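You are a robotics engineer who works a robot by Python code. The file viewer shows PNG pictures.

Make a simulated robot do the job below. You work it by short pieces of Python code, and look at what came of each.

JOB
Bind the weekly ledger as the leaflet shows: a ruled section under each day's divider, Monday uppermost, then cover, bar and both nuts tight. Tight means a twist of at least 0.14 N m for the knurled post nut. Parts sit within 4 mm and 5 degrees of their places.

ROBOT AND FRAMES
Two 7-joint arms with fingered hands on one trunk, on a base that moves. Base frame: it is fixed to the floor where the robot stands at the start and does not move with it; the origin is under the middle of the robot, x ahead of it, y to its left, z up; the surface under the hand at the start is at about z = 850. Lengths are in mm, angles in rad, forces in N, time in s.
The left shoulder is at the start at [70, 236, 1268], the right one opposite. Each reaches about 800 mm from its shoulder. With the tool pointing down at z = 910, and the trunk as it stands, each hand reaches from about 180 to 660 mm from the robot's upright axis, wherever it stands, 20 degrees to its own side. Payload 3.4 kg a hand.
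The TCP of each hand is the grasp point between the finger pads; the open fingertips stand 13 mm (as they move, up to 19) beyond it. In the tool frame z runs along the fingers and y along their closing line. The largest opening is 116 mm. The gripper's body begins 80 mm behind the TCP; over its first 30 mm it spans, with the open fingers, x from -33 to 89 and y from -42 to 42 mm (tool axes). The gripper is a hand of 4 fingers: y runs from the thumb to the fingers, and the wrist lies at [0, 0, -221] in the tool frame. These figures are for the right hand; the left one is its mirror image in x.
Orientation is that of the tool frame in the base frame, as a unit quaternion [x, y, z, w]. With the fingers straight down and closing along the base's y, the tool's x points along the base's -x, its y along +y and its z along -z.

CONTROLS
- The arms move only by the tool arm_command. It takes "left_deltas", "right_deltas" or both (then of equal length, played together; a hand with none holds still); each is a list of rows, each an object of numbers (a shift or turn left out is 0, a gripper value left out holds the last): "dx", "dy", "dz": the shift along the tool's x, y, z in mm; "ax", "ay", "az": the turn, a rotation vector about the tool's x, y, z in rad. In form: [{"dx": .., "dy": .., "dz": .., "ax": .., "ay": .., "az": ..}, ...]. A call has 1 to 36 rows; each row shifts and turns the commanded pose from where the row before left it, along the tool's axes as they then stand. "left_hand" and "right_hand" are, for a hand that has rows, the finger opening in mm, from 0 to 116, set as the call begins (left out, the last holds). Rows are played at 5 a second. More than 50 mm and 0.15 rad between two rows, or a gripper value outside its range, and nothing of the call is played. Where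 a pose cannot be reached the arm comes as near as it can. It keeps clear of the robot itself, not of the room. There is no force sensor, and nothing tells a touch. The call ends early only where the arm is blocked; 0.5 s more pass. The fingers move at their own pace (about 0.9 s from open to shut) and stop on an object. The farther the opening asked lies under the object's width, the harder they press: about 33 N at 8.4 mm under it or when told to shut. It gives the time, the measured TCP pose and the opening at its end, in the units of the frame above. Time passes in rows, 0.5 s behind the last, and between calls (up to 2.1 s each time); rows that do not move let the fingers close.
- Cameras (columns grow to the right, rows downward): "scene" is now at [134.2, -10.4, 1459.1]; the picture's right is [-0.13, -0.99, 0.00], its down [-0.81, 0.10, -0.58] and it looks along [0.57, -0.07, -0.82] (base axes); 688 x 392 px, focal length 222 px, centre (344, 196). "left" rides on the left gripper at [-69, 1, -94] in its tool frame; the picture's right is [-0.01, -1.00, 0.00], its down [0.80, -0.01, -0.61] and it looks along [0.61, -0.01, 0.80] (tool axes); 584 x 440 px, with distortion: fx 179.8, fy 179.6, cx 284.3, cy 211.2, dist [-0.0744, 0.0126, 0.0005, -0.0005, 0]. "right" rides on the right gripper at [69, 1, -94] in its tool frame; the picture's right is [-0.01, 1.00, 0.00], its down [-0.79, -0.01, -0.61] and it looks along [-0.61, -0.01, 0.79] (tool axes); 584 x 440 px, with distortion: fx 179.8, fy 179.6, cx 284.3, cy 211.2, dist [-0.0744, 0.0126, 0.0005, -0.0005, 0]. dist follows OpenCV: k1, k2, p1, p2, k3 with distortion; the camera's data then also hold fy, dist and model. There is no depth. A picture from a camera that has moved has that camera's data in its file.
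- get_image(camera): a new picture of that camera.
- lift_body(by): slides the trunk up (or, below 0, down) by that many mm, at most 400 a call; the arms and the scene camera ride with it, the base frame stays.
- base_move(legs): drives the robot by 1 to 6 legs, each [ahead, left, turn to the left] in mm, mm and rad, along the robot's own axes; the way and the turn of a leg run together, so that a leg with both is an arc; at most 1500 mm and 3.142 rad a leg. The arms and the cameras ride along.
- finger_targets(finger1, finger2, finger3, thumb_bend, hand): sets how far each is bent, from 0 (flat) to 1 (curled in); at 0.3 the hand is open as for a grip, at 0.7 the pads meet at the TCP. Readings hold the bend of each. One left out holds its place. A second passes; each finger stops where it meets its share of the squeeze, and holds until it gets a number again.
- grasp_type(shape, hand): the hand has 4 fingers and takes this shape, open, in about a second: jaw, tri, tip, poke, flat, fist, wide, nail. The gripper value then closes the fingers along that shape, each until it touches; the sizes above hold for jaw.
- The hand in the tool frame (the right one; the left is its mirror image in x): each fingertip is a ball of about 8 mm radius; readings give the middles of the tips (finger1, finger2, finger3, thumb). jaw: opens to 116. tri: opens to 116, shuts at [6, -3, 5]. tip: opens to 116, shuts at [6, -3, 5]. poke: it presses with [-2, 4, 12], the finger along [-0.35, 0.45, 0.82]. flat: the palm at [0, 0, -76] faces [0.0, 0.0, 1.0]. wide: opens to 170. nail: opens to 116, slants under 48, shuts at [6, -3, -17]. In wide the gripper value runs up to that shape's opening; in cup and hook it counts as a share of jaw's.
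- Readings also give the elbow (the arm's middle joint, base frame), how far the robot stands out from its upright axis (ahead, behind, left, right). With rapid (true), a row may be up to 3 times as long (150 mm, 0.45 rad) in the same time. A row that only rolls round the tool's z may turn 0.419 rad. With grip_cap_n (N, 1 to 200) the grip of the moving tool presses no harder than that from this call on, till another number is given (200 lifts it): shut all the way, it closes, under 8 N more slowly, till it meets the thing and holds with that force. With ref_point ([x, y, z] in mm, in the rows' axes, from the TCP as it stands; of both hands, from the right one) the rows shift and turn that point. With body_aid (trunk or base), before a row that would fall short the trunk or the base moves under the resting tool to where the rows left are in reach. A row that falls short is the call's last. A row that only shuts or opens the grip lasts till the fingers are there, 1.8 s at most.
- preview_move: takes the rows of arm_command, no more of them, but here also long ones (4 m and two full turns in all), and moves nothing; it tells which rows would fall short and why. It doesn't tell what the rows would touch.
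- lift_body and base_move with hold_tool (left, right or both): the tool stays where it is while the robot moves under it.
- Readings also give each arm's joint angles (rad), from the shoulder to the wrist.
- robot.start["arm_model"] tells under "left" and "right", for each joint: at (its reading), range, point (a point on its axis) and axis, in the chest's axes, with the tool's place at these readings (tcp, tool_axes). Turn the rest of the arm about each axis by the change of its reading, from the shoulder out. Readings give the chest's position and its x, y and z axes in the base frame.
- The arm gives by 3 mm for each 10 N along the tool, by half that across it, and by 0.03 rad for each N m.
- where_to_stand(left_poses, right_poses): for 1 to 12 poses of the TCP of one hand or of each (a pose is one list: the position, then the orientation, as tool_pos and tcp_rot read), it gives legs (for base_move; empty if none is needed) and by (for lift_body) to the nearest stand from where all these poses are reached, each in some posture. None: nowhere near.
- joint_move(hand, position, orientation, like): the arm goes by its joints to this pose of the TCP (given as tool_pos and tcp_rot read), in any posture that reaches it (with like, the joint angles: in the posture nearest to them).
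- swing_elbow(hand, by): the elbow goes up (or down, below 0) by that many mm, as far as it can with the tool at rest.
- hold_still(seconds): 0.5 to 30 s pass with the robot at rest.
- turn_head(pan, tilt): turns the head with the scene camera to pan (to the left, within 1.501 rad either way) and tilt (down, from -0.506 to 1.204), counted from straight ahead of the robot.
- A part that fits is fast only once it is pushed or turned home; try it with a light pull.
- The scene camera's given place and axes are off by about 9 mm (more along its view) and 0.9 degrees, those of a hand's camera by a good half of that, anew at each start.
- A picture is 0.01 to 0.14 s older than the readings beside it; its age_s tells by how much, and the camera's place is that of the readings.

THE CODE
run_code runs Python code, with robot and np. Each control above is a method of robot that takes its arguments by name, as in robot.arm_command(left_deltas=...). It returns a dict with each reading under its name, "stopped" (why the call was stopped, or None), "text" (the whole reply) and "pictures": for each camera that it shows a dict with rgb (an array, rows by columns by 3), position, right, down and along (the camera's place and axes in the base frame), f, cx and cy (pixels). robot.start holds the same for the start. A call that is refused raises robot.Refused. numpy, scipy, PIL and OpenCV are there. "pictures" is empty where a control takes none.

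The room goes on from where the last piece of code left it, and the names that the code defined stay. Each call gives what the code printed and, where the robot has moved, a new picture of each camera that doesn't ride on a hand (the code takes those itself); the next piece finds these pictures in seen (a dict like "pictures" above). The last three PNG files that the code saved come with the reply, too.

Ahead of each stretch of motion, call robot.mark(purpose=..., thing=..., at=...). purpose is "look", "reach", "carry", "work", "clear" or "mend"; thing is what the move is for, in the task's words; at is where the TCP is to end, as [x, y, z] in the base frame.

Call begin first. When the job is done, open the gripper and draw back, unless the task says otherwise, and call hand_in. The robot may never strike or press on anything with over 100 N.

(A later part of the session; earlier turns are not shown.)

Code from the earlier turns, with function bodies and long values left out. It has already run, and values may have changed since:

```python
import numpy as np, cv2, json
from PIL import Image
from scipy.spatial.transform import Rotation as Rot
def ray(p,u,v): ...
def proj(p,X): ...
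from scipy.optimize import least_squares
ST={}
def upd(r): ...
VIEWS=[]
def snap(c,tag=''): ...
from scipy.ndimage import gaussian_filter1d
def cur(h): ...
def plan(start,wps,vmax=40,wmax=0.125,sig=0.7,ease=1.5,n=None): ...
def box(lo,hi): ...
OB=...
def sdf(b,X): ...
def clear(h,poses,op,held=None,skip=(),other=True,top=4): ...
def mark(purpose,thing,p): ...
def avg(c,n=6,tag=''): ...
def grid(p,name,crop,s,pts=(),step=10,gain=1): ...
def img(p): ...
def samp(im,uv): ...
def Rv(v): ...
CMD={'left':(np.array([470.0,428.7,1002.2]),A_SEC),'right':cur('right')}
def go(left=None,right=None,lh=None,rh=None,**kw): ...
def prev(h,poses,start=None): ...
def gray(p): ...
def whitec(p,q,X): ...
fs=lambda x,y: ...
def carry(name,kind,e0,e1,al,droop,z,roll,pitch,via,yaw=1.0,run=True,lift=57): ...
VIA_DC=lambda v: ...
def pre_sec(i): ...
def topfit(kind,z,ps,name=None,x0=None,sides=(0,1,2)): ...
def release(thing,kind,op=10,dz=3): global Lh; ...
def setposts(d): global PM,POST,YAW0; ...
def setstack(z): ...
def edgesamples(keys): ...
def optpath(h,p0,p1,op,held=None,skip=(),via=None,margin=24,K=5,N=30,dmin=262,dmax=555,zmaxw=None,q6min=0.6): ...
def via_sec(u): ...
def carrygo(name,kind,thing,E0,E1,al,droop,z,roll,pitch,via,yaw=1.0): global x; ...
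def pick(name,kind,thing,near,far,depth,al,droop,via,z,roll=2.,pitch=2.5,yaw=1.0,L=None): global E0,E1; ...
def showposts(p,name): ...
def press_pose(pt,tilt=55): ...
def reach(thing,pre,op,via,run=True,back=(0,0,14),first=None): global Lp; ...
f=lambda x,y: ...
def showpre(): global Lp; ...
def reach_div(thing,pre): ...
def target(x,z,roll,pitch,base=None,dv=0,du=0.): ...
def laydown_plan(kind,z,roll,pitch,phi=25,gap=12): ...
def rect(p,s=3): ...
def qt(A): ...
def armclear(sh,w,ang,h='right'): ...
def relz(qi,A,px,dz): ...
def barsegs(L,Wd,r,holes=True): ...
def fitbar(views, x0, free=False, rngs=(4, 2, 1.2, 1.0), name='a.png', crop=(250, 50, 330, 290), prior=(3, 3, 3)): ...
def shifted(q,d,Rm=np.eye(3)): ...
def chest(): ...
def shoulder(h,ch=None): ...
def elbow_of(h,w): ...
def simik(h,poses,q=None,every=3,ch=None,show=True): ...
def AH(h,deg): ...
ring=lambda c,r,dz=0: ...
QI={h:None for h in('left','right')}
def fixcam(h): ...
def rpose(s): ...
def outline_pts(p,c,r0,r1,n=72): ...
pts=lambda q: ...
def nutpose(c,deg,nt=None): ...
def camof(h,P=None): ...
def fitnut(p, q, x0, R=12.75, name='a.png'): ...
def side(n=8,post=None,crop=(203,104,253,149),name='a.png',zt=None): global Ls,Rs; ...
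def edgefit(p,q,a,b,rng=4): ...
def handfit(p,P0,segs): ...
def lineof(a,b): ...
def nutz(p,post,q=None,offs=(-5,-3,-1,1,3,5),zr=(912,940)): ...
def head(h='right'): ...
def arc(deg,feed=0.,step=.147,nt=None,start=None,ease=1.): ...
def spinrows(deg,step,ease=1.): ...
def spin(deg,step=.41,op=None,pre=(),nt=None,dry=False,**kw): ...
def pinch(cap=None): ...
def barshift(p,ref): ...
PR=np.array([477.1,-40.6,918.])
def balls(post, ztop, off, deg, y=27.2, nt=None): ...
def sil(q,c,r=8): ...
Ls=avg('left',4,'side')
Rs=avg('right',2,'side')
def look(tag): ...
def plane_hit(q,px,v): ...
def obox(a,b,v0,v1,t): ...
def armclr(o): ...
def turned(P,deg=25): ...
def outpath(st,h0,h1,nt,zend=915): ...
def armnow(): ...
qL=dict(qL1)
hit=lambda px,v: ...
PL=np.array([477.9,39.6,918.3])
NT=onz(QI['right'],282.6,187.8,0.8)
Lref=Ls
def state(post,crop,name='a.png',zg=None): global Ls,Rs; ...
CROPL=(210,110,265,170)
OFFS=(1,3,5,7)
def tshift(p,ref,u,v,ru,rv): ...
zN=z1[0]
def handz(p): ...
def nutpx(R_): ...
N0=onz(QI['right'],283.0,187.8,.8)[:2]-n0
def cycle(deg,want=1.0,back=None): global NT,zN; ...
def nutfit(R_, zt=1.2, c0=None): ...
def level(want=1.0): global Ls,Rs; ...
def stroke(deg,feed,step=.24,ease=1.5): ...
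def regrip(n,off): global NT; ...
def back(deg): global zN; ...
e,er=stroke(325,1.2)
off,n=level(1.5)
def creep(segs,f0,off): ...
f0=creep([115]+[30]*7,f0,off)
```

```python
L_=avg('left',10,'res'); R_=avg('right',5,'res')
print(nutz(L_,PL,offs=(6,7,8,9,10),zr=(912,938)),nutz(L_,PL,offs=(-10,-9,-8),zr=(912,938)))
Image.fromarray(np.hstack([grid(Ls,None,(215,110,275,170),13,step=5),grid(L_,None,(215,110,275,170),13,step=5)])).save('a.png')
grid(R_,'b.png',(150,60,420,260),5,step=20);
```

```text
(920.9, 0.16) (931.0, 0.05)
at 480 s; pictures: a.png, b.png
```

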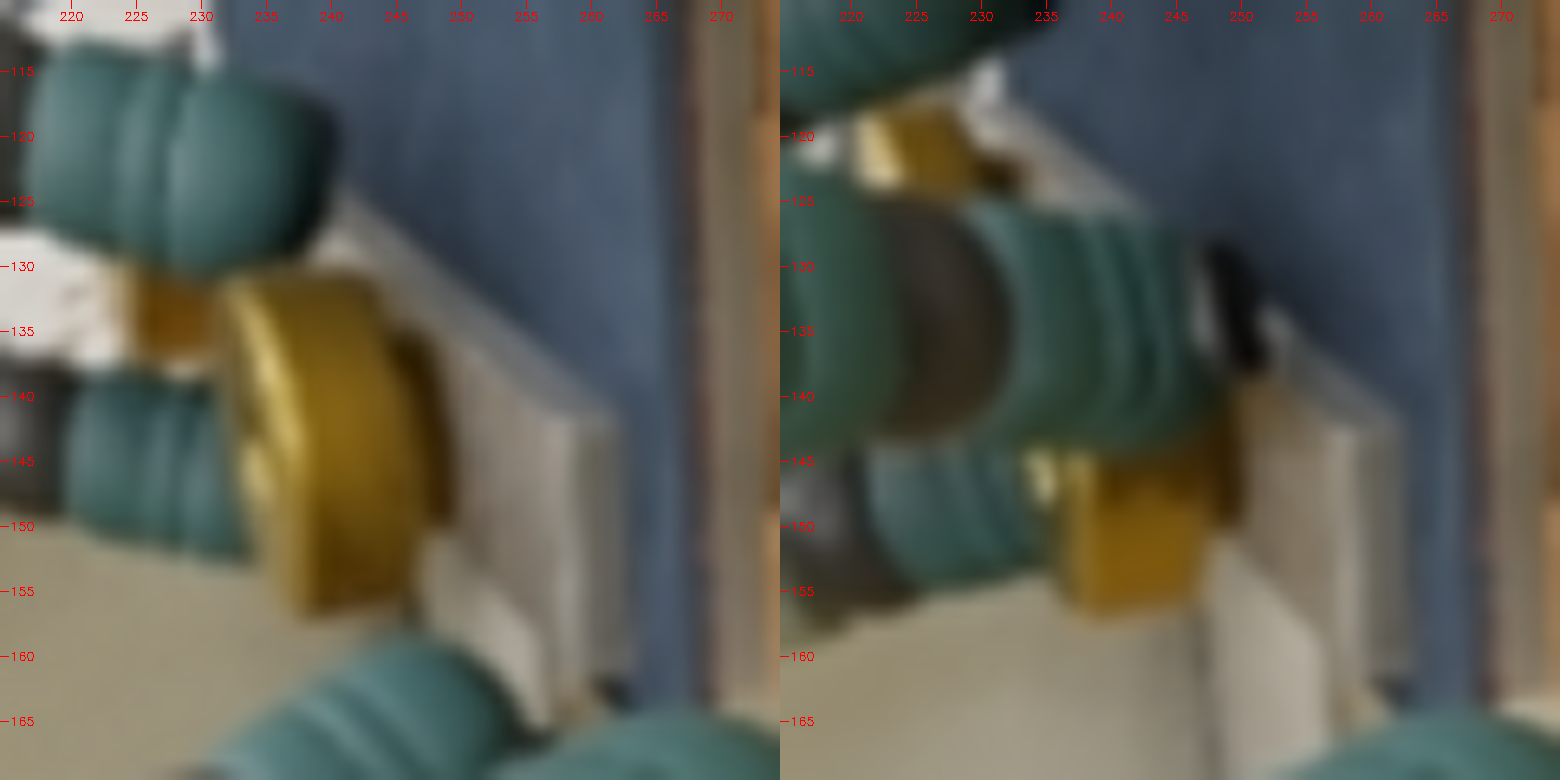

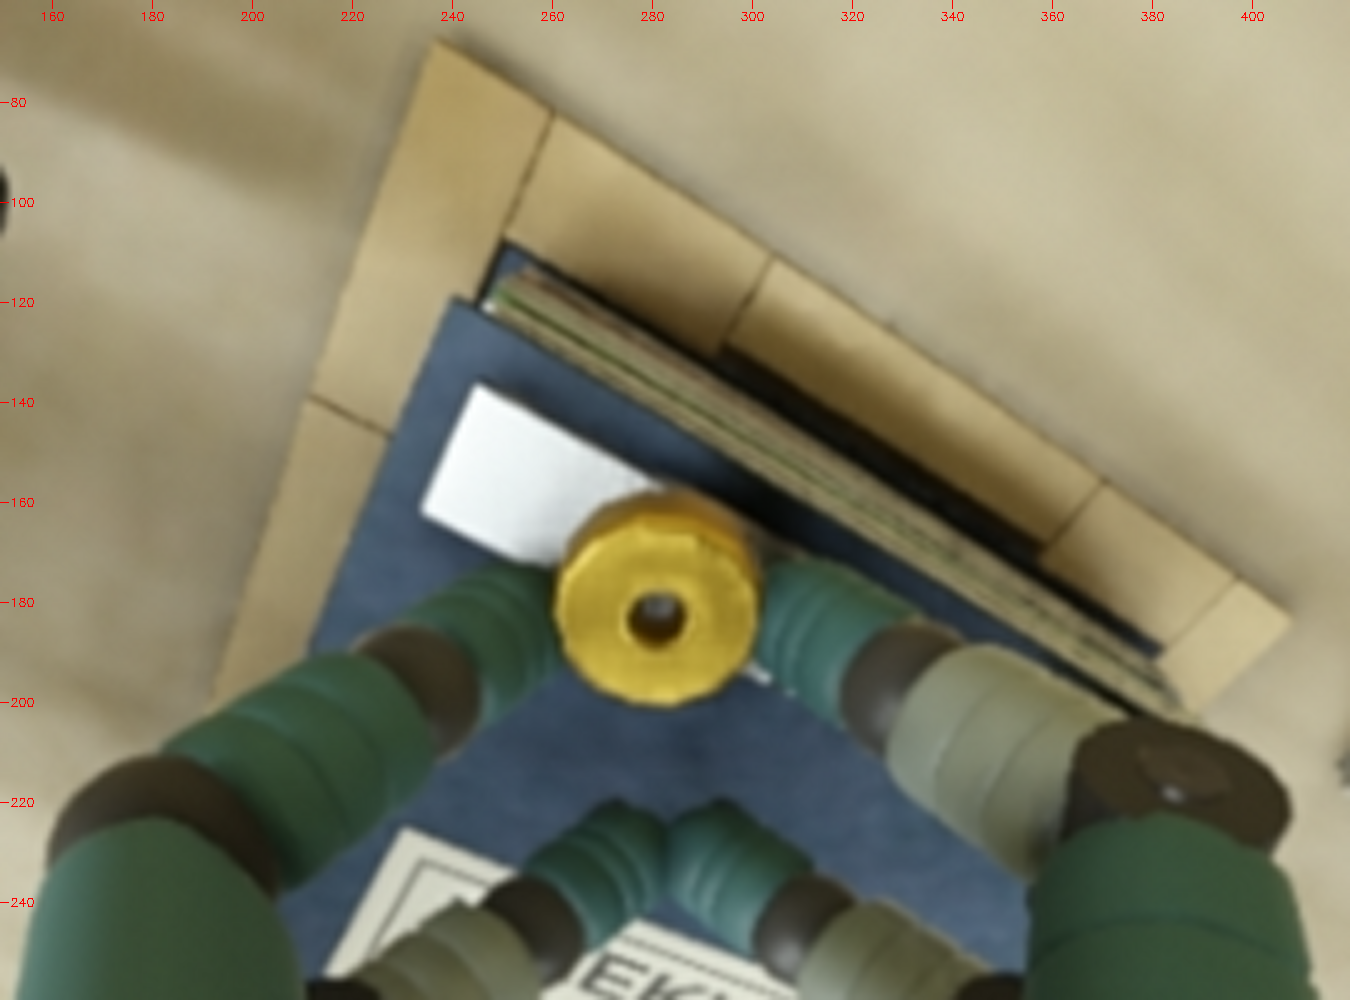

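```python
def posechange(p0,p1,q,excl=(),show=None):
    """rigid motion (table frame, about the camera) of the camera between two pictures, from fixed things"""
    g0,g1=gray(p0).astype(np.float32),gray(p1).astype(np.float32); mask=np.full(g0.shape,255,np.uint8); mask[:12]=0; mask[-12:]=0; mask[:,:12]=0; mask[:,-12:]=0
    hand=np.zeros_like(mask); cv2.fillPoly(hand,[np.array([(250,160),(320,160),(410,195),(440,235),(445,330),(530,440),(50,440),(125,330),(130,230),(160,195)],np.int32)],255); mask[hand>0]=0
    pts=cv2.goodFeaturesToTrack(g0,150,0.004,8,mask=mask,blockSize=5)[:,0]; X=[];uv=[];U0=[]
    for u,v in pts.round().astype(int):
        o,d=ray(q,u,v); ok=True
        for b in excl:
            if (sdf(b,o+np.arange(20,700,6)[:,None]*d)<6).any(): ok=False
        if not ok: continue
        P=o+d*(856-o[2])/d[2] if d[2]<-.02 else None
        if P is None or not(230<P[0]<1005 and -800<P[1]<750): P=o+d*1600
        elif (sdf(OB['leaflet'],o+np.arange(20,700,4)[:,None]*d)<2).any(): t=np.arange(20,700,4); P=o+d*t[(sdf(OB['leaflet'],o+t[:,None]*d)<2).argmax()]
        try: s,cc=tshift(p1,p0,u,v,5,5) if min(u,v,g0.shape[1]-u,g0.shape[0]-v)>14 else (None,0)
        except cv2.error: continue
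        if cc>.95: X.append(P); uv.append(np.array([u,v])+s); U0.append((u,v))
    X,uv=np.array(X),np.array(uv)
    def mk(n):
        k=dict(q); Rm=Rv(n[3:]); k['position']=q['position']+n[:3]
        for a in('right','down','along'): k[a]=Rm@q[a]
        return k
    s=least_squares(lambda n:((proj(mk(n),X)-uv)/.08).ravel(),np.zeros(6),loss='cauchy'); J=s.jac; sd=np.sqrt(np.diag(np.linalg.pinv(J.T@J)))
    if show: grid(p0,show,(0,0,584,440),2,[np.array(U0,float)],step=0)
    return s.x,sd,len(X),np.median(np.abs(s.fun))*.08
EXC=[box((262,-82,850),(497,82,925)),box((-400,-400,0),(330,350,1700)),box((400,110,860),(560,420,1100))]
def wrench(R0,L0,R1,L1,nut):
    p,A=cur('right'); q=camof('right',(p,CMD['right'][1])); n,sd,k,res=posechange(R0,R1,q,EXC,'b.png')
    m,sm,k2,res2=posechange(L0,L1,qL,EXC[:2]+[box((380,-110,900),(570,120,1250))])
    dn=n[:3]+np.cross(np.radians(n[3:]),nut-q['position']); dm=m[:3]+np.cross(np.radians(m[3:]),nut-qL['position'])
    print('right cam',n.round(2),'+-',sd.round(2),k,round(res,2)); print('trunk (left cam)',m.round(2),'+-',sm.round(2),k2,round(res2,2))
    d=dn-dm; yaw=np.radians(n[5]-m[5]); F=d[:2]/.15; r=(p-nut)[:2]/1000
    print('hand at the nut moved',d.round(2),'yaw deg',round(np.degrees(yaw),3),'-> twist at TCP',round(yaw/.03,3),'about the nut',round(yaw/.03+r[0]*F[1]-r[1]*F[0],3),'N m (negative = clockwise)')
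go(right=[CMD['right']]*2,rh=38); R1=avg('right',5,'free'); L1=avg('left',6,'free')
wrench(R_,L_,R1,L1,np.r_[PL[:2],920]); print(nutfit(R_,zt=1.5),nutfit(R1,zt=1.5))
Image.fromarray(np.hstack([grid(R_,None,(250,150,320,220),8,step=10),grid(R1,None,(250,150,320,220),8,step=10),grid(L1,None,(205,105,275,175),8,step=10)])).save('a.png')
```

```text
right err [-1.7  1.6  3.4] [-0.21 -0.36  0.22] open 37.3 q [1.175, 0.026, -2.028, 1.749, -2.079, 1.225, -0.195] elb [ 528. -248. 1261.]
rows 2 t 481.5 stopped None chest z 1379.2
right cam [ 0.62  0.29  0.   -0.01 -0.08  0.12] +- [0.08 0.05 0.05 0.01 0.03 0.01] 43 0.08
trunk (left cam) [ 35.24   9.42 -34.09  -0.26  -1.56  -0.75] +- [83.04 20.18 76.18  0.66  3.67  1.68] 6 0.03
hand at the nut moved [-32.93  -8.41  31.77] yaw deg 0.87 -> twist at TCP 0.506 about the nut -1.408 N m (negative = clockwise)
(array([21.23, -1.77]), -6.1, 0.56) (array([20.26, -2.14]), -6.7, 0.58)
at 482 s; pictures: scene, b.png, a.png
```

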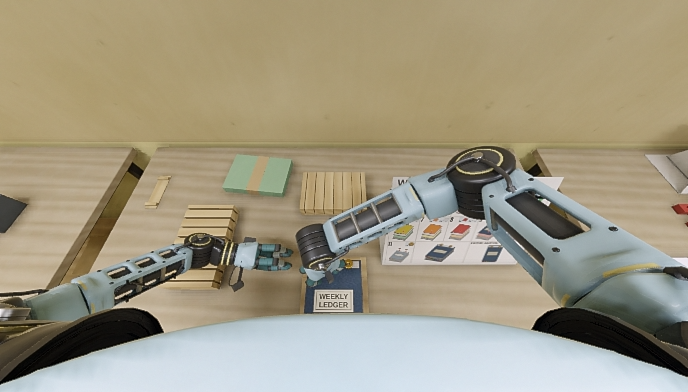

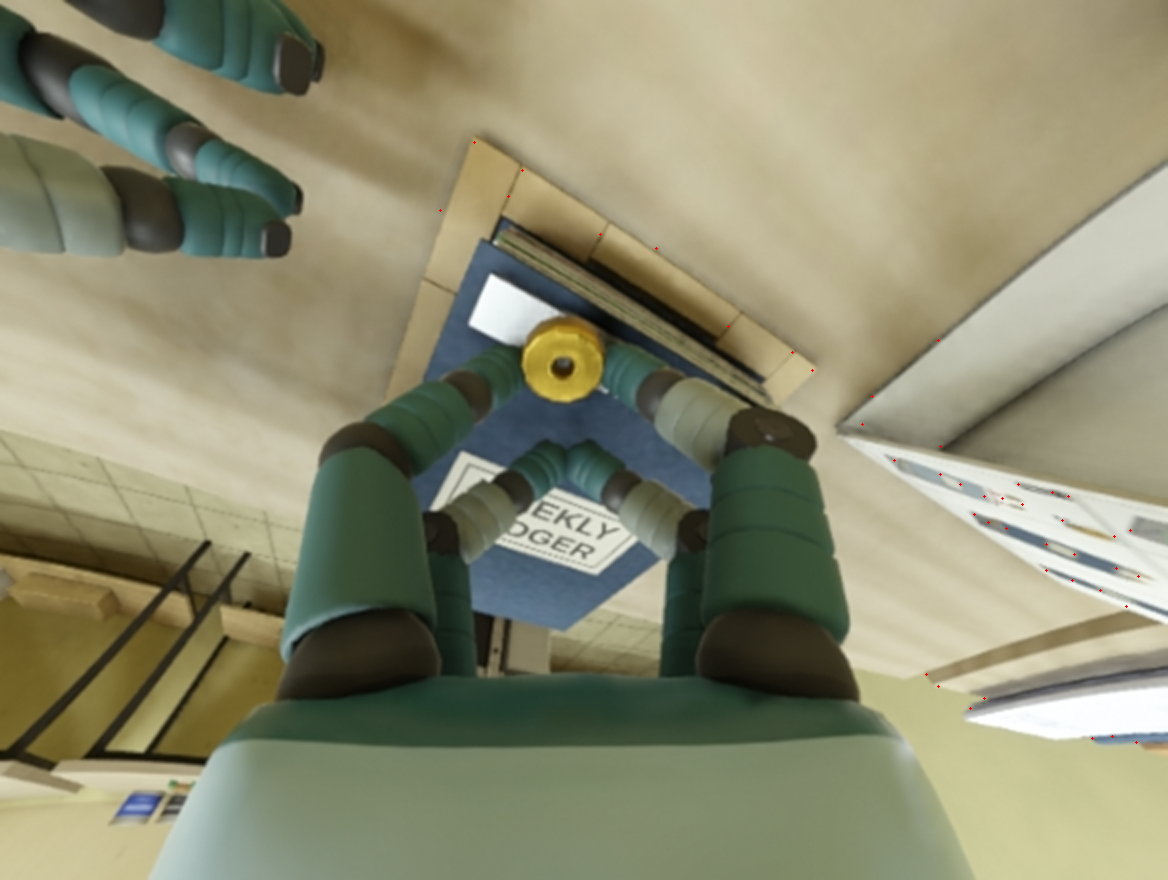

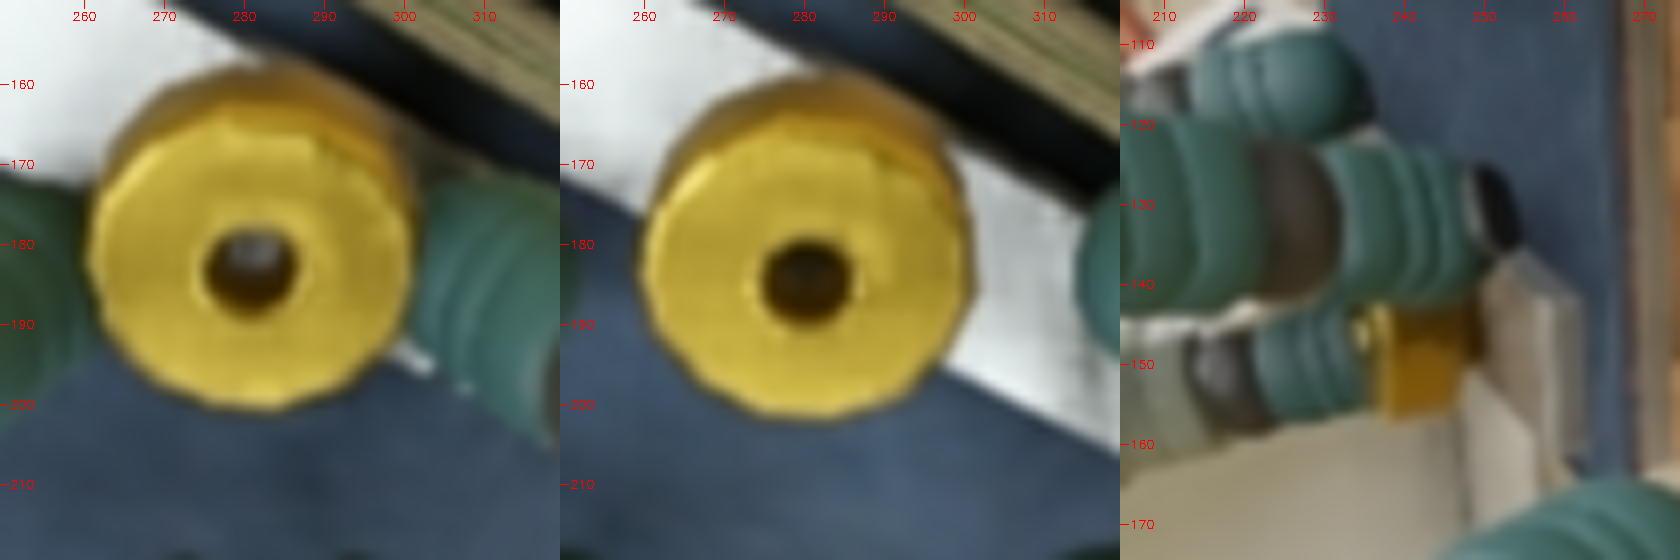

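```python
NT=np.array([19.6,-1.5,2.]); spin(115,step=.3,op=38,rapid=True)
state(PL,CROPL); zo=zN; zN=nutz(Ls,PL,offs=OFFS,zr=(912,938))[0]; print('nut top',zN,'down',round(zo-zN,2),'hand',handz(Ls),nutfit(Rs,zt=handz(Ls)[0]-zN))
```

```text
spin 115 rows 8 err [-0.3  0.5  2.6] [0.   0.   0.45] head 145.0 q [1.414, -0.091, -2.204, 1.667, -1.831, 0.981, -2.222] elb [ 542. -220. 1320.] t 483.7 None [[18.8, 27.0, 5.2], [-18.5, 26.9, 4.5], [-18.8, -27.1, 4.4], [18.7, -27.1, 5.3]] [5.934, -0.698]
nut top (922.1, 1.51) shift [[0.62, 1.53], [0.02, -0.83]]
nut top 921.9 down 0.35 hand (np.float64(923.0699999999999), 0.984) (array([19.47, -1.4 ]), 2.2, 0.38)
at 484 s; pictures: scene, a.png
```

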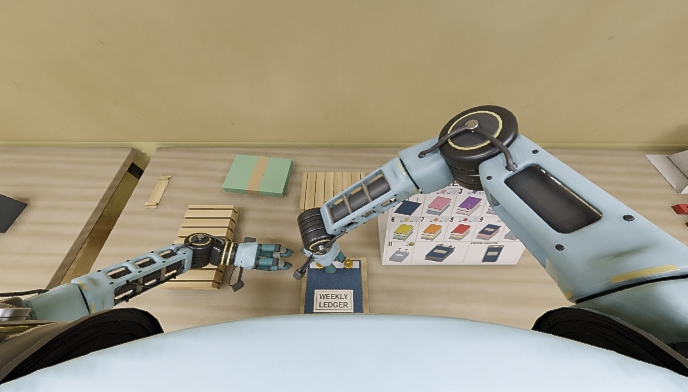

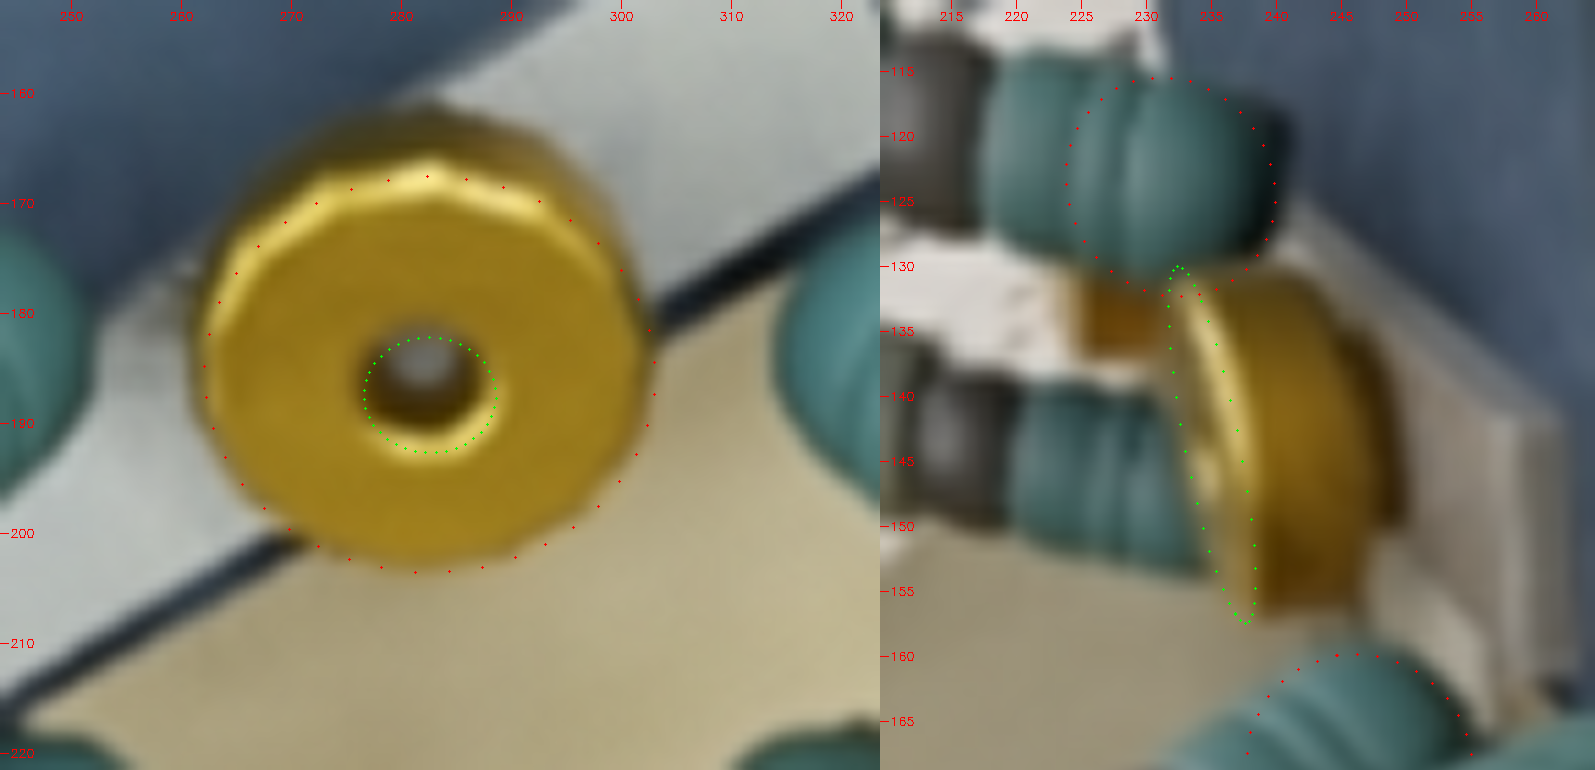

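```python
p,A=CMD['right']; T=(p+A@[.6,-.4,-.3],A); NT=np.array([18.9,-1.0,1.4]); go(right=[T]*4,rh=12,grip_cap_n=33); print(ST['right_fingertips'])
off=1.4; f0=nutfit(avg('right',2,'a'),zt=off); print(f0)
def creep(segs,f0,off,lim=5.):
    ims=[]; fs=f0; lag=0
    for d in segs:
        e,er=stroke(d,0.,step=.147,ease=.6); R_=avg('right',2,'b'); f=nutfit(R_,zt=off,c0=f0[0]); dph=(f[1]-f0[1]+d+3)%25.71-d-3; dph=dph+25.71 if dph<-d-3 else dph
        while dph>3.5: dph-=25.71
        lag+=dph; dc=f[0]-fs[0]
        print('    ',f,'lag step',round(dph,1),'sum',round(lag,1),'drift',dc.round(1),barshift(snap('left','b'),Lref)[1]); ims.append(grid(R_,None,(254,156,312,212),6,step=0)); f0=f
        if dph<-lim or np.abs(dc).max()>3.5: print('RESISTS'); break
    Image.fromarray(np.hstack(ims[-5:])).save('a.png'); return f0
f0=creep([18]*8,f0,off)
```

```text
right err [-2.  -0.5  2.6] [-0.03 -0.23  0.29] open 20.8 q [1.414, -0.093, -2.206, 1.67, -1.836, 0.983, -2.213] elb [ 542. -216. 1319.]
rows 4 t 485.0 stopped None chest z 1380.3
[[19.2, 18.1, 3.7], [-19.3, 4.8, -1.2], [-19.6, -5.6, -0.8], [18.4, -16.4, 2.9]]
(array([18.52, -0.37]), -0.8, 0.39)
stroke 18 rows 3 err [-2.   0.   1.8] [-0.2  -0.3   0.19] head 127.0 t 486.1 None [19.2, 18.1, 3.7] [18.4, -16.4, 2.9]
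     (array([18.47, -0.38]), -1.9, 0.42) lag step -1.1 sum -1.1 drift [-0.1 -0. ] [0.1, -0.56]
stroke 18 rows 3 err [-3.6  1.4  2.3] [-0.19 -0.42  0.23] head 109.0 t 487.1 None [19.2, 18.1, 3.7] [19.3, -16.4, 4.0]
     (array([18.28, -0.15]), -2.9, 0.42) lag step -1.0 sum -2.1 drift [-0.2  0.2] [-0.01, -0.84]
stroke 18 rows 3 err [-2.5  0.9  2.4] [-0.13 -0.19  0.39] head 91.0 t 488.4 None [18.9, 17.0, 4.1] [18.2, -16.8, 3.5]
     (array([18.71, -0.75]), -3.9, 0.4) lag step -1.0 sum -3.1 drift [ 0.2 -0.4] [0.0, -0.75]
stroke 18 rows 3 err [-2.5  1.6  2.4] [ 0.08 -0.08  0.45] head 73.0 t 489.5 None [18.9, 17.0, 4.1] [18.2, -16.8, 3.5]
     (array([18.62, -0.83]), -6.7, 0.53) lag step -2.8 sum -5.9 drift [ 0.1 -0.5] [-0.0, -0.83]
stroke 18 rows 3 err [-4.2 -2.5  2.4] [-0.16  0.02  0.22] head 55.0 t 490.5 None [18.7, 16.1, 4.4] [17.4, -15.7, 3.2]
     (array([23.16, -1.13]), 0.1, 0.58) lag step -18.9 sum -24.8 drift [ 4.6 -0.8] [0.53, -0.55]
RESISTS
at 490 s; pictures: scene, a.png
```

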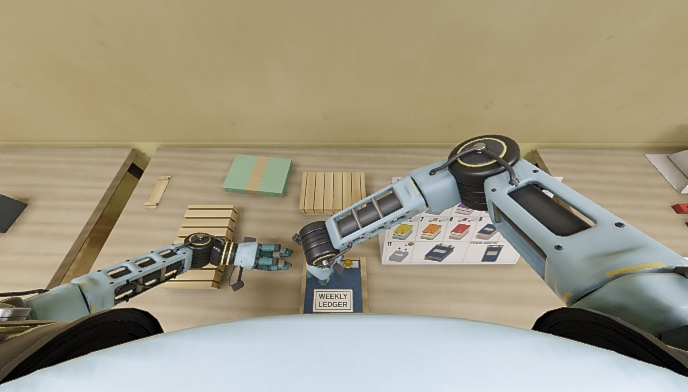

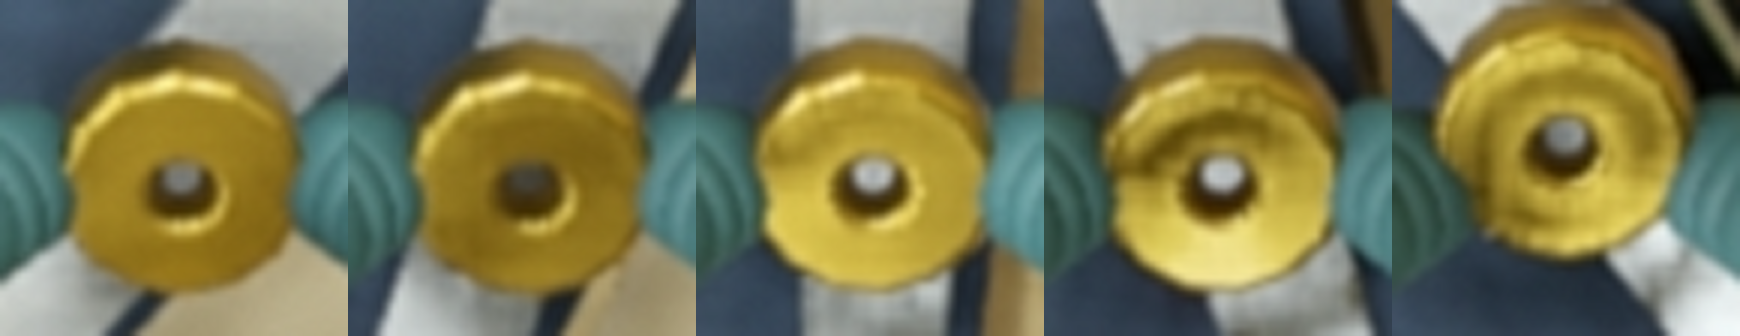

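```python
Rb0=[p_ for p_ in VIEWS if p_['cam']=='right'][-1]; Lb0=[p_ for p_ in VIEWS if p_['cam']=='left'][-1]
R0=avg('right',5,'loaded'); L0=avg('left',4,'loaded'); print(nutfit(R0,zt=1.4,c0=f0[0]),ST['right_joint angles'])
go(right=[CMD['right']]*2,rh=38); R1=avg('right',5,'free'); L1=avg('left',4,'free'); print(nutfit(R1,zt=1.4))
def spring(R0,R1,nut):
    p,A=cur('right'); q=camof('right',(p,CMD['right'][1])); n,sd,k,res=posechange(R0,R1,q,EXC)
    dt=n[:3]+np.cross(np.radians(n[3:]),p-q['position']); F=dt[:2]/.15; r=(p-nut)[:2]/1000; yaw=np.radians(n[5])
    print('TCP moved',dt.round(2),'turn',n[3:].round(3),'+-',sd[5].round(3),k,'force',F.round(1),'twist at TCP',round(yaw/.03,3),'about the nut',round(yaw/.03+r[0]*F[1]-r[1]*F[0],3))
spring(Rb0,R1,np.r_[PL[:2],920]); spring(R0,R1,np.r_[PL[:2],920])
print('left cam',[tshift(L1,L0,*a) for a in((326,122,7,7),(246,62,9,9))])
```

```text
(array([23.18, -1.1 ]), 0.1, 0.59) [1.244, 0.017, -2.082, 1.754, -2.026, 1.159, -0.62]
right err [-1.8 -0.6  2.5] [ 0.14 -0.18 -0.  ] open 37.7 q [1.244, 0.019, -2.079, 1.756, -2.03, 1.159, -0.614] elb [ 531. -247. 1278.]
rows 2 t 492.0 stopped None chest z 1378.3
(array([20.22, -1.87]), 0.9, 0.56)
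TCP moved [ 1.85  2.62 -0.91] turn [ 0.12 -0.5  -0.11] +- 0.007 56 force [12.4 17.5] twist at TCP -0.062 about the nut 0.031
TCP moved [ 1.18  1.51 -0.31] turn [ 0.13 -0.48 -0.01] +- 0.009 58 force [ 7.9 10.1] twist at TCP -0.006 about the nut 0.063
left cam [(array([-0.82, -0.63]), 0.984), (array([-0.56, -0.41]), 0.997)]
at 492 s; pictures: scene
```

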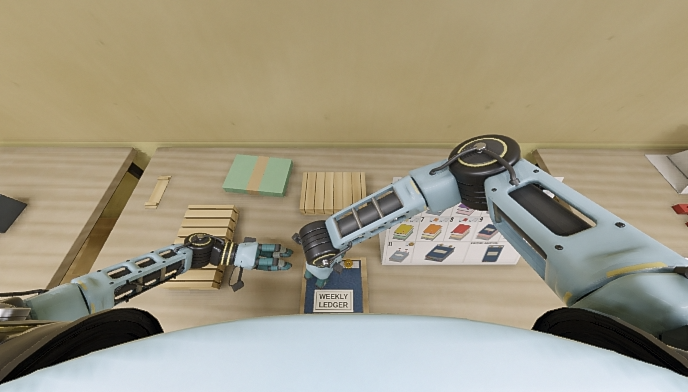

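```python
p,A=CMD['right']; fL=nutfit(R1,zt=1.5)[0]; cL=p+A@np.r_[fL,1.5]; cR=cL+[-1.0,-80,-.2]; nt=np.array([18.9,-1.0,1.5]); print(cL.round(1))
OB['nutL']=box(np.r_[PL[:2]-13,907],np.r_[PL[:2]+13,922]); OB['nutR']=box(np.r_[PR[:2]-13,907],np.r_[PR[:2]+13,922])
wp=[nutpose(cL+[0,0,15],68,nt)+(9,),nutpose((cL+cR)/2+[0,0,19],92,nt)+(22,),nutpose(cR+[0,0,15],112,nt)+(22,)]
pl=plan(CMD['right'],wp,wmax=.14,sig=.45,ease=1); t=prev('right',pl); print(len(pl),t,clear('right',pl,38,top=4))
assert t.startswith('every')
mark('reach','first nut',nutpose(cR,118,nt)[0]); go(right=pl)
Rs=avg('right',4,'R pre'); Ls=avg('left',6,'R pre'); zt=16.5; fR=nutfit(Rs,zt=zt); print(fR)
print('L top',nutz(Ls,PL,offs=OFFS,zr=(912,938)),'R top',nutz(Ls,PR,offs=(-10,-8,-6,-4)))
a=grid(Rs,None,(244,140,324,210),11,[proj(QI['right'],ring(np.r_[fR[0],zt],12.7,1)),proj(QI['right'],ring(np.r_[fR[0],zt],3.7))],step=10)
b=grid(Ls,None,(195,100,265,170),11,[np.vstack([sil(qL,c) for c in balls(PR,921.5,zt,112,nt=nt)[:2]])],step=5); Image.fromarray(np.hstack([a,b])).save('a.png')
```

```text
[481.1  38.1 918.8]
9 every row is in reach [(('hand', 'nutL'), (-2.1, 0)), (('hand', 'nutR'), (3.9, 8)), (('hand', 'bar'), (4.2, 0)), (('hand', 'stack'), (8.7, 0))]
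right err [-2.1  0.9  3.7] [ 0.27 -0.24  0.15] open 37.7 q [1.48, 0.204, -2.248, 1.991, -2.0, 0.991, -1.581] elb [ 546. -302. 1336.]
rows 9 t 494.3 stopped None chest z 1379.9
(array([17.86, -0.73]), -9.4, 0.38)
L top (921.25, 0.59) R top (920.95, 0.05)
at 494 s; pictures: scene, a.png
```

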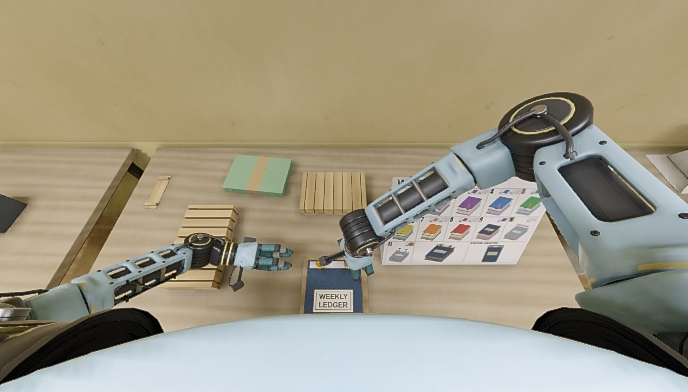

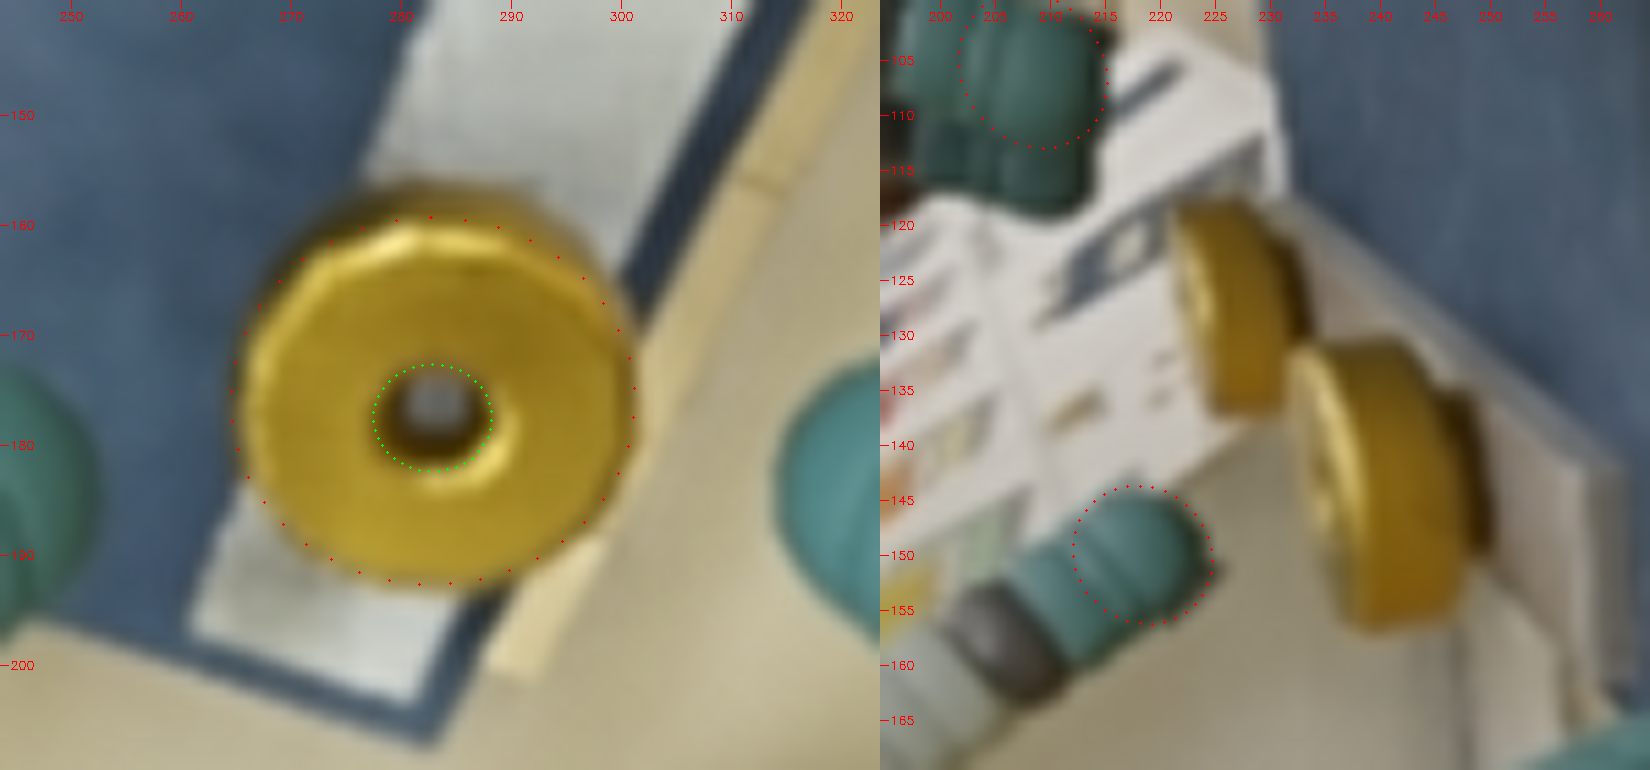

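```python
p,A=CMD['right']; cR=p+A@np.r_[17.5,-.75,17.2]; NT=np.array([18.7,-.9,1.3]); T=nutpose(cR,118)
go(right=plan(CMD['right'],[T+(7,)],ease=1))
Ls=avg('left',4,'R at'); Rs=avg('right',3,'R at'); fR=nutfit(Rs,zt=1.3); print(fR)
b=grid(Ls,None,(195,100,265,170),11,[np.vstack([sil(qL,c) for c in balls(PR,921.1,1.3,118)[:2]])],step=5)
a=grid(Rs,None,(244,150,324,220),11,[proj(QI['right'],ring(NT,12.7,1)),proj(QI['right'],ring(NT,3.7))],step=10); Image.fromarray(np.hstack([a,b])).save('b.png')
```

```text
right err [-1.5  0.5  4.3] [-0.05 -0.47  0.23] open 37.7 q [1.457, 0.175, -2.279, 1.939, -2.014, 0.958, -1.684] elb [ 545. -292. 1329.]
rows 4 t 495.5 stopped None chest z 1379.9
(array([17.73, -0.42]), -2.9, 0.52)
at 496 s; pictures: scene, b.png
```

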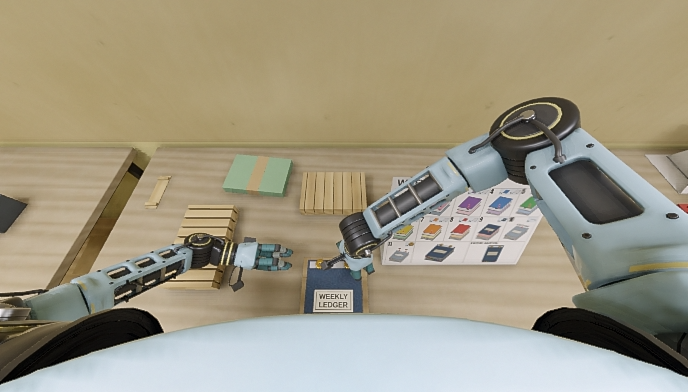

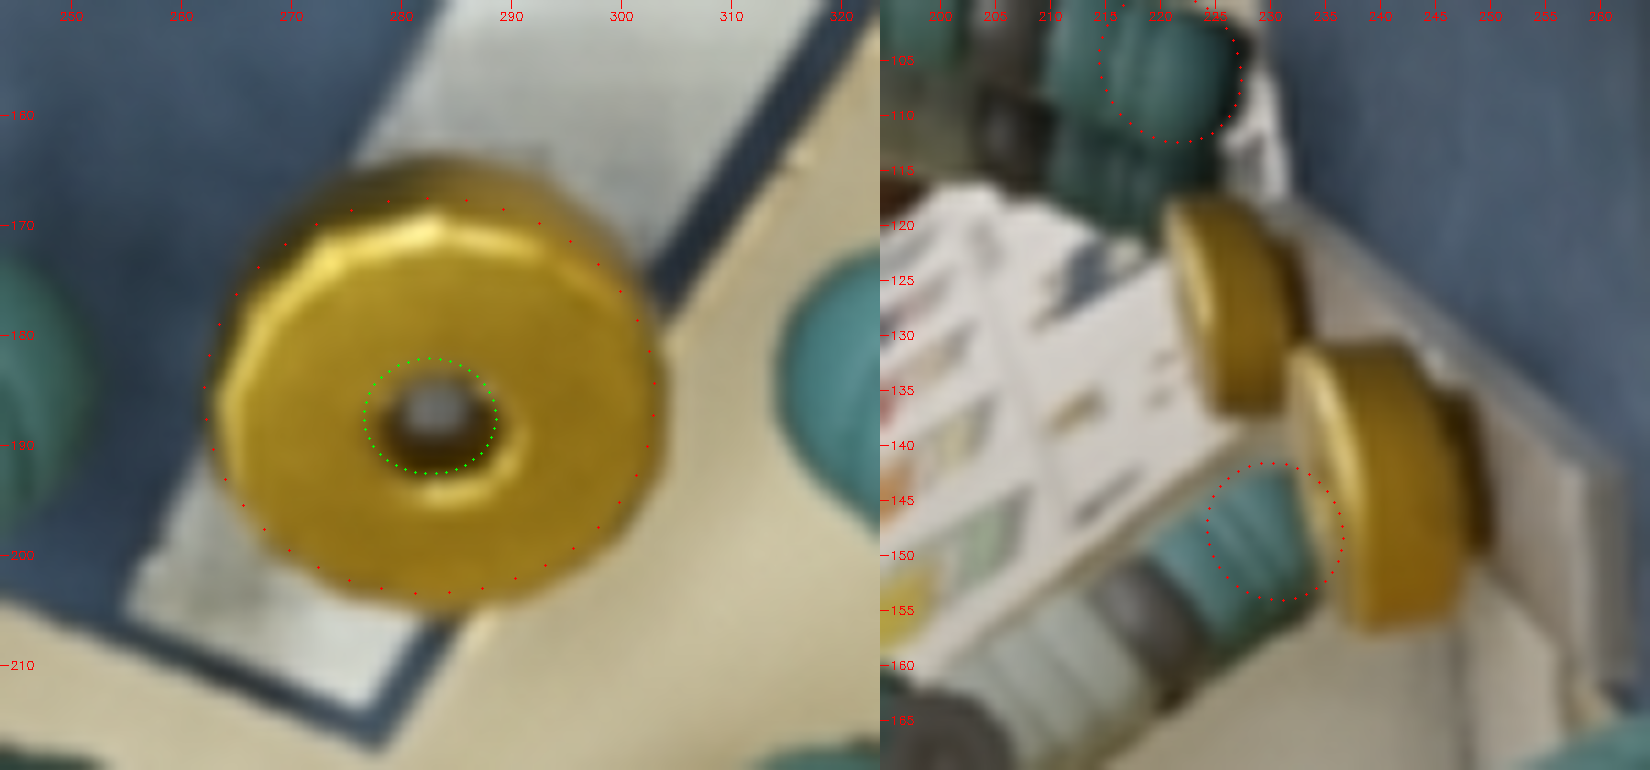

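```python
mark('work','first nut',CMD['right'][0]); NT=np.array([17.8,-.5,1.3]); off=1.3
go(right=[CMD['right']]*4,rh=12,grip_cap_n=33); print(ST['right_fingertips']); Lref=snap('left','ref')
f0=nutfit(avg('right',2,'a'),zt=off); print(f0); fs=f0; lag=0; ims=[]; turned_=0
for k in range(14):
    d=11; e,er=stroke(d,0.,step=.147,ease=.5); R_=avg('right',2,'b'); f=nutfit(R_,zt=off,c0=f0[0]); dph=(f[1]-f0[1]+18)%25.71-18; lag+=dph; turned_+=d+dph; dc=f[0]-fs[0]; f0=f
    print('    ',f,'lag step',round(dph,1),'sum',round(lag,1),'nut turned',round(turned_,1),'drift',dc.round(1)); ims.append(grid(R_,None,(254,156,312,212),6,step=0))
    if (dph<-7 and lag<-15) or np.abs(dc).max()>3.3: print('RESISTS'); break
Image.fromarray(np.hstack(ims[-5:])).save('a.png')
```

```text
right err [-2.6  0.7  3. ] [-0.01 -0.36  0.15] open 19.5 q [1.456, 0.173, -2.281, 1.937, -2.016, 0.958, -1.682] elb [ 548. -294. 1329.]
rows 4 t 497.2 stopped None chest z 1379.9
[[19.0, 18.2, 4.0], [-18.4, 4.8, 0.1], [-18.7, -5.0, -0.8], [18.4, -16.8, 1.9]]
(array([17.  , -0.27]), -1.5, 0.53)
stroke 11 rows 2 err [-1.2  1.4  2.5] [ 0.01 -0.51  0.69] head 107.0 t 498.2 None [19.0, 18.2, 4.0] [18.3, -16.9, 4.0]
     (array([17.28, -0.46]), -11.7, 0.38) lag step -10.2 sum -10.2 nut turned 0.8 drift [ 0.3 -0.2]
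stroke 11 rows 2 err [-2.7  1.   1.8] [-0.04 -0.51  0.8 ] head 96.0 t 499.3 None [19.0, 18.2, 4.0] [15.8, -17.0, 3.5]
     (array([17.28, -0.54]), 4.2, 0.47) lag step -9.8 sum -20.0 nut turned 2.0 drift [ 0.3 -0.3]
RESISTS
at 499 s; pictures: scene, a.png
```

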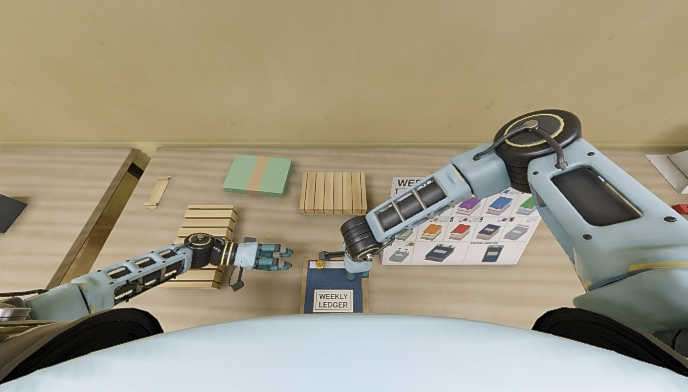

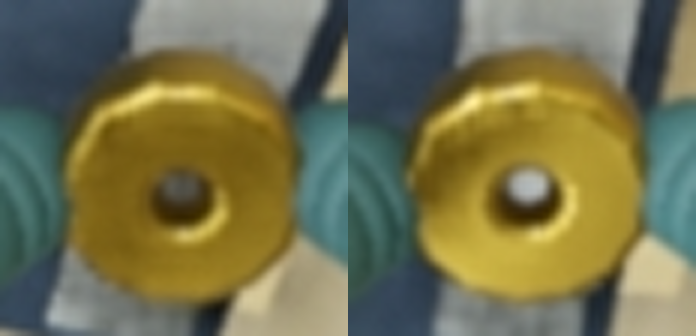

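```python
Rb0=[p_ for p_ in VIEWS if p_['cam']=='right'][-1]; R0=avg('right',4,'loaded'); L0=avg('left',4,'loaded'); q7=ST['right_joint angles']
go(right=[CMD['right']]*2,rh=38); R1=avg('right',5,'free'); L1=avg('left',4,'free'); print(q7,nutfit(R1,zt=1.3))
nutR=cur('right')[0]+CMD['right'][1]@np.r_[nutfit(R1,zt=1.3)[0],0]
spring(Rb0,R1,nutR); spring(R0,R1,nutR); print('left cam',[tshift(L1,L0,*a) for a in((326,122,7,7),(246,62,9,9))])
```

```text
right err [-2.7  0.8  3. ] [ 0.02 -0.41  0.23] open 37.9 q [1.398, 0.225, -2.234, 1.962, -2.068, 1.023, -1.309] elb [ 541. -305. 1314.]
rows 2 t 500.8 stopped None chest z 1379.9
[1.398, 0.223, -2.236, 1.962, -2.072, 1.019, -1.318] (array([18.04, -0.84]), 5.5, 0.47)
TCP moved [ 0.16 -0.19 -2.68] turn [ 0.06 -0.68 -0.69] +- 0.041 22 force [ 1.1 -1.2] twist at TCP -0.404 about the nut -0.388
TCP moved [ 0.36  0.16 -2.18] turn [-0.1  -0.56 -0.73] +- 0.051 23 force [2.4 1.1] twist at TCP -0.426 about the nut -0.381
left cam [(array([-0.08,  0.07]), 0.996), (array([-0.04,  0.2 ]), 0.999)]
at 501 s; pictures: scene
```

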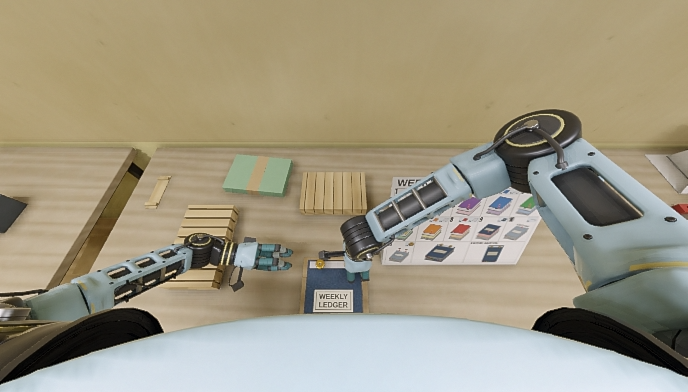

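```python
p,A=CMD['right']; fR=nutfit(R1,zt=1.3)[0]; cR=p+A@np.r_[fR,1.3]; cL=cR+[1.0,80,.3]; nt=np.array([17.8,-.7,1.3])
wp=[nutpose(cR+[0,0,15],99,nt)+(9,),nutpose((cL+cR)/2+[0,0,19],106,nt)+(24,),nutpose(cL+[0,0,15],115,nt)+(24,)]
pl=plan(CMD['right'],wp,wmax=.14,sig=.45,ease=1); t=prev('right',pl); print(len(pl),t); assert t.startswith('every')
mark('reach','second nut',nutpose(cL,118,nt)[0]); go(right=pl)
Rs=avg('right',3,'L pre'); fL=nutfit(Rs,zt=16.3); print(fL); assert np.abs(fL[0]-nt[:2]).max()<3
p,A=CMD['right']; cL=p+A@np.r_[fL[0],16.3]; T=nutpose(cL,120,nt); go(right=plan(CMD['right'],[T+(7,)],ease=1))
Ls=avg('left',4,'L at'); Rs=avg('right',3,'L at'); fL=nutfit(Rs,zt=1.3); print(fL,nutz(Ls,PL,offs=OFFS,zr=(912,938)))
b=grid(Ls,None,(205,105,275,175),11,[np.vstack([sil(qL,c) for c in balls(PL,921.6,1.3,120,nt=nt)[:2]])],step=5)
a=grid(Rs,None,(244,150,324,220),11,[proj(QI['right'],ring(nt,12.7,1)),proj(QI['right'],ring(nt,3.7))],step=10); Image.fromarray(np.hstack([a,b])).save('b.png')
```

```text
7 every row is in reach
right err [-2.2  0.5  3.1] [ 0.06 -0.15 -0.1 ] open 38.4 q [1.395, -0.026, -2.142, 1.745, -1.883, 1.059, -1.674] elb [ 544. -236. 1317.]
rows 7 t 502.7 stopped None chest z 1379.5
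(array([18.81, -1.49]), 7.1, 0.27)
right err [-3.   0.9  2.9] [-0.22 -0.29  0.01] open 38.4 q [1.37, -0.054, -2.171, 1.698, -1.894, 1.035, -1.763] elb [ 541. -226. 1309.]
rows 4 t 504.0 stopped None chest z 1379.5
(array([16.87, -0.48]), 12.4, 0.29) (920.95, 0.3)
at 504 s; pictures: scene, b.png
```

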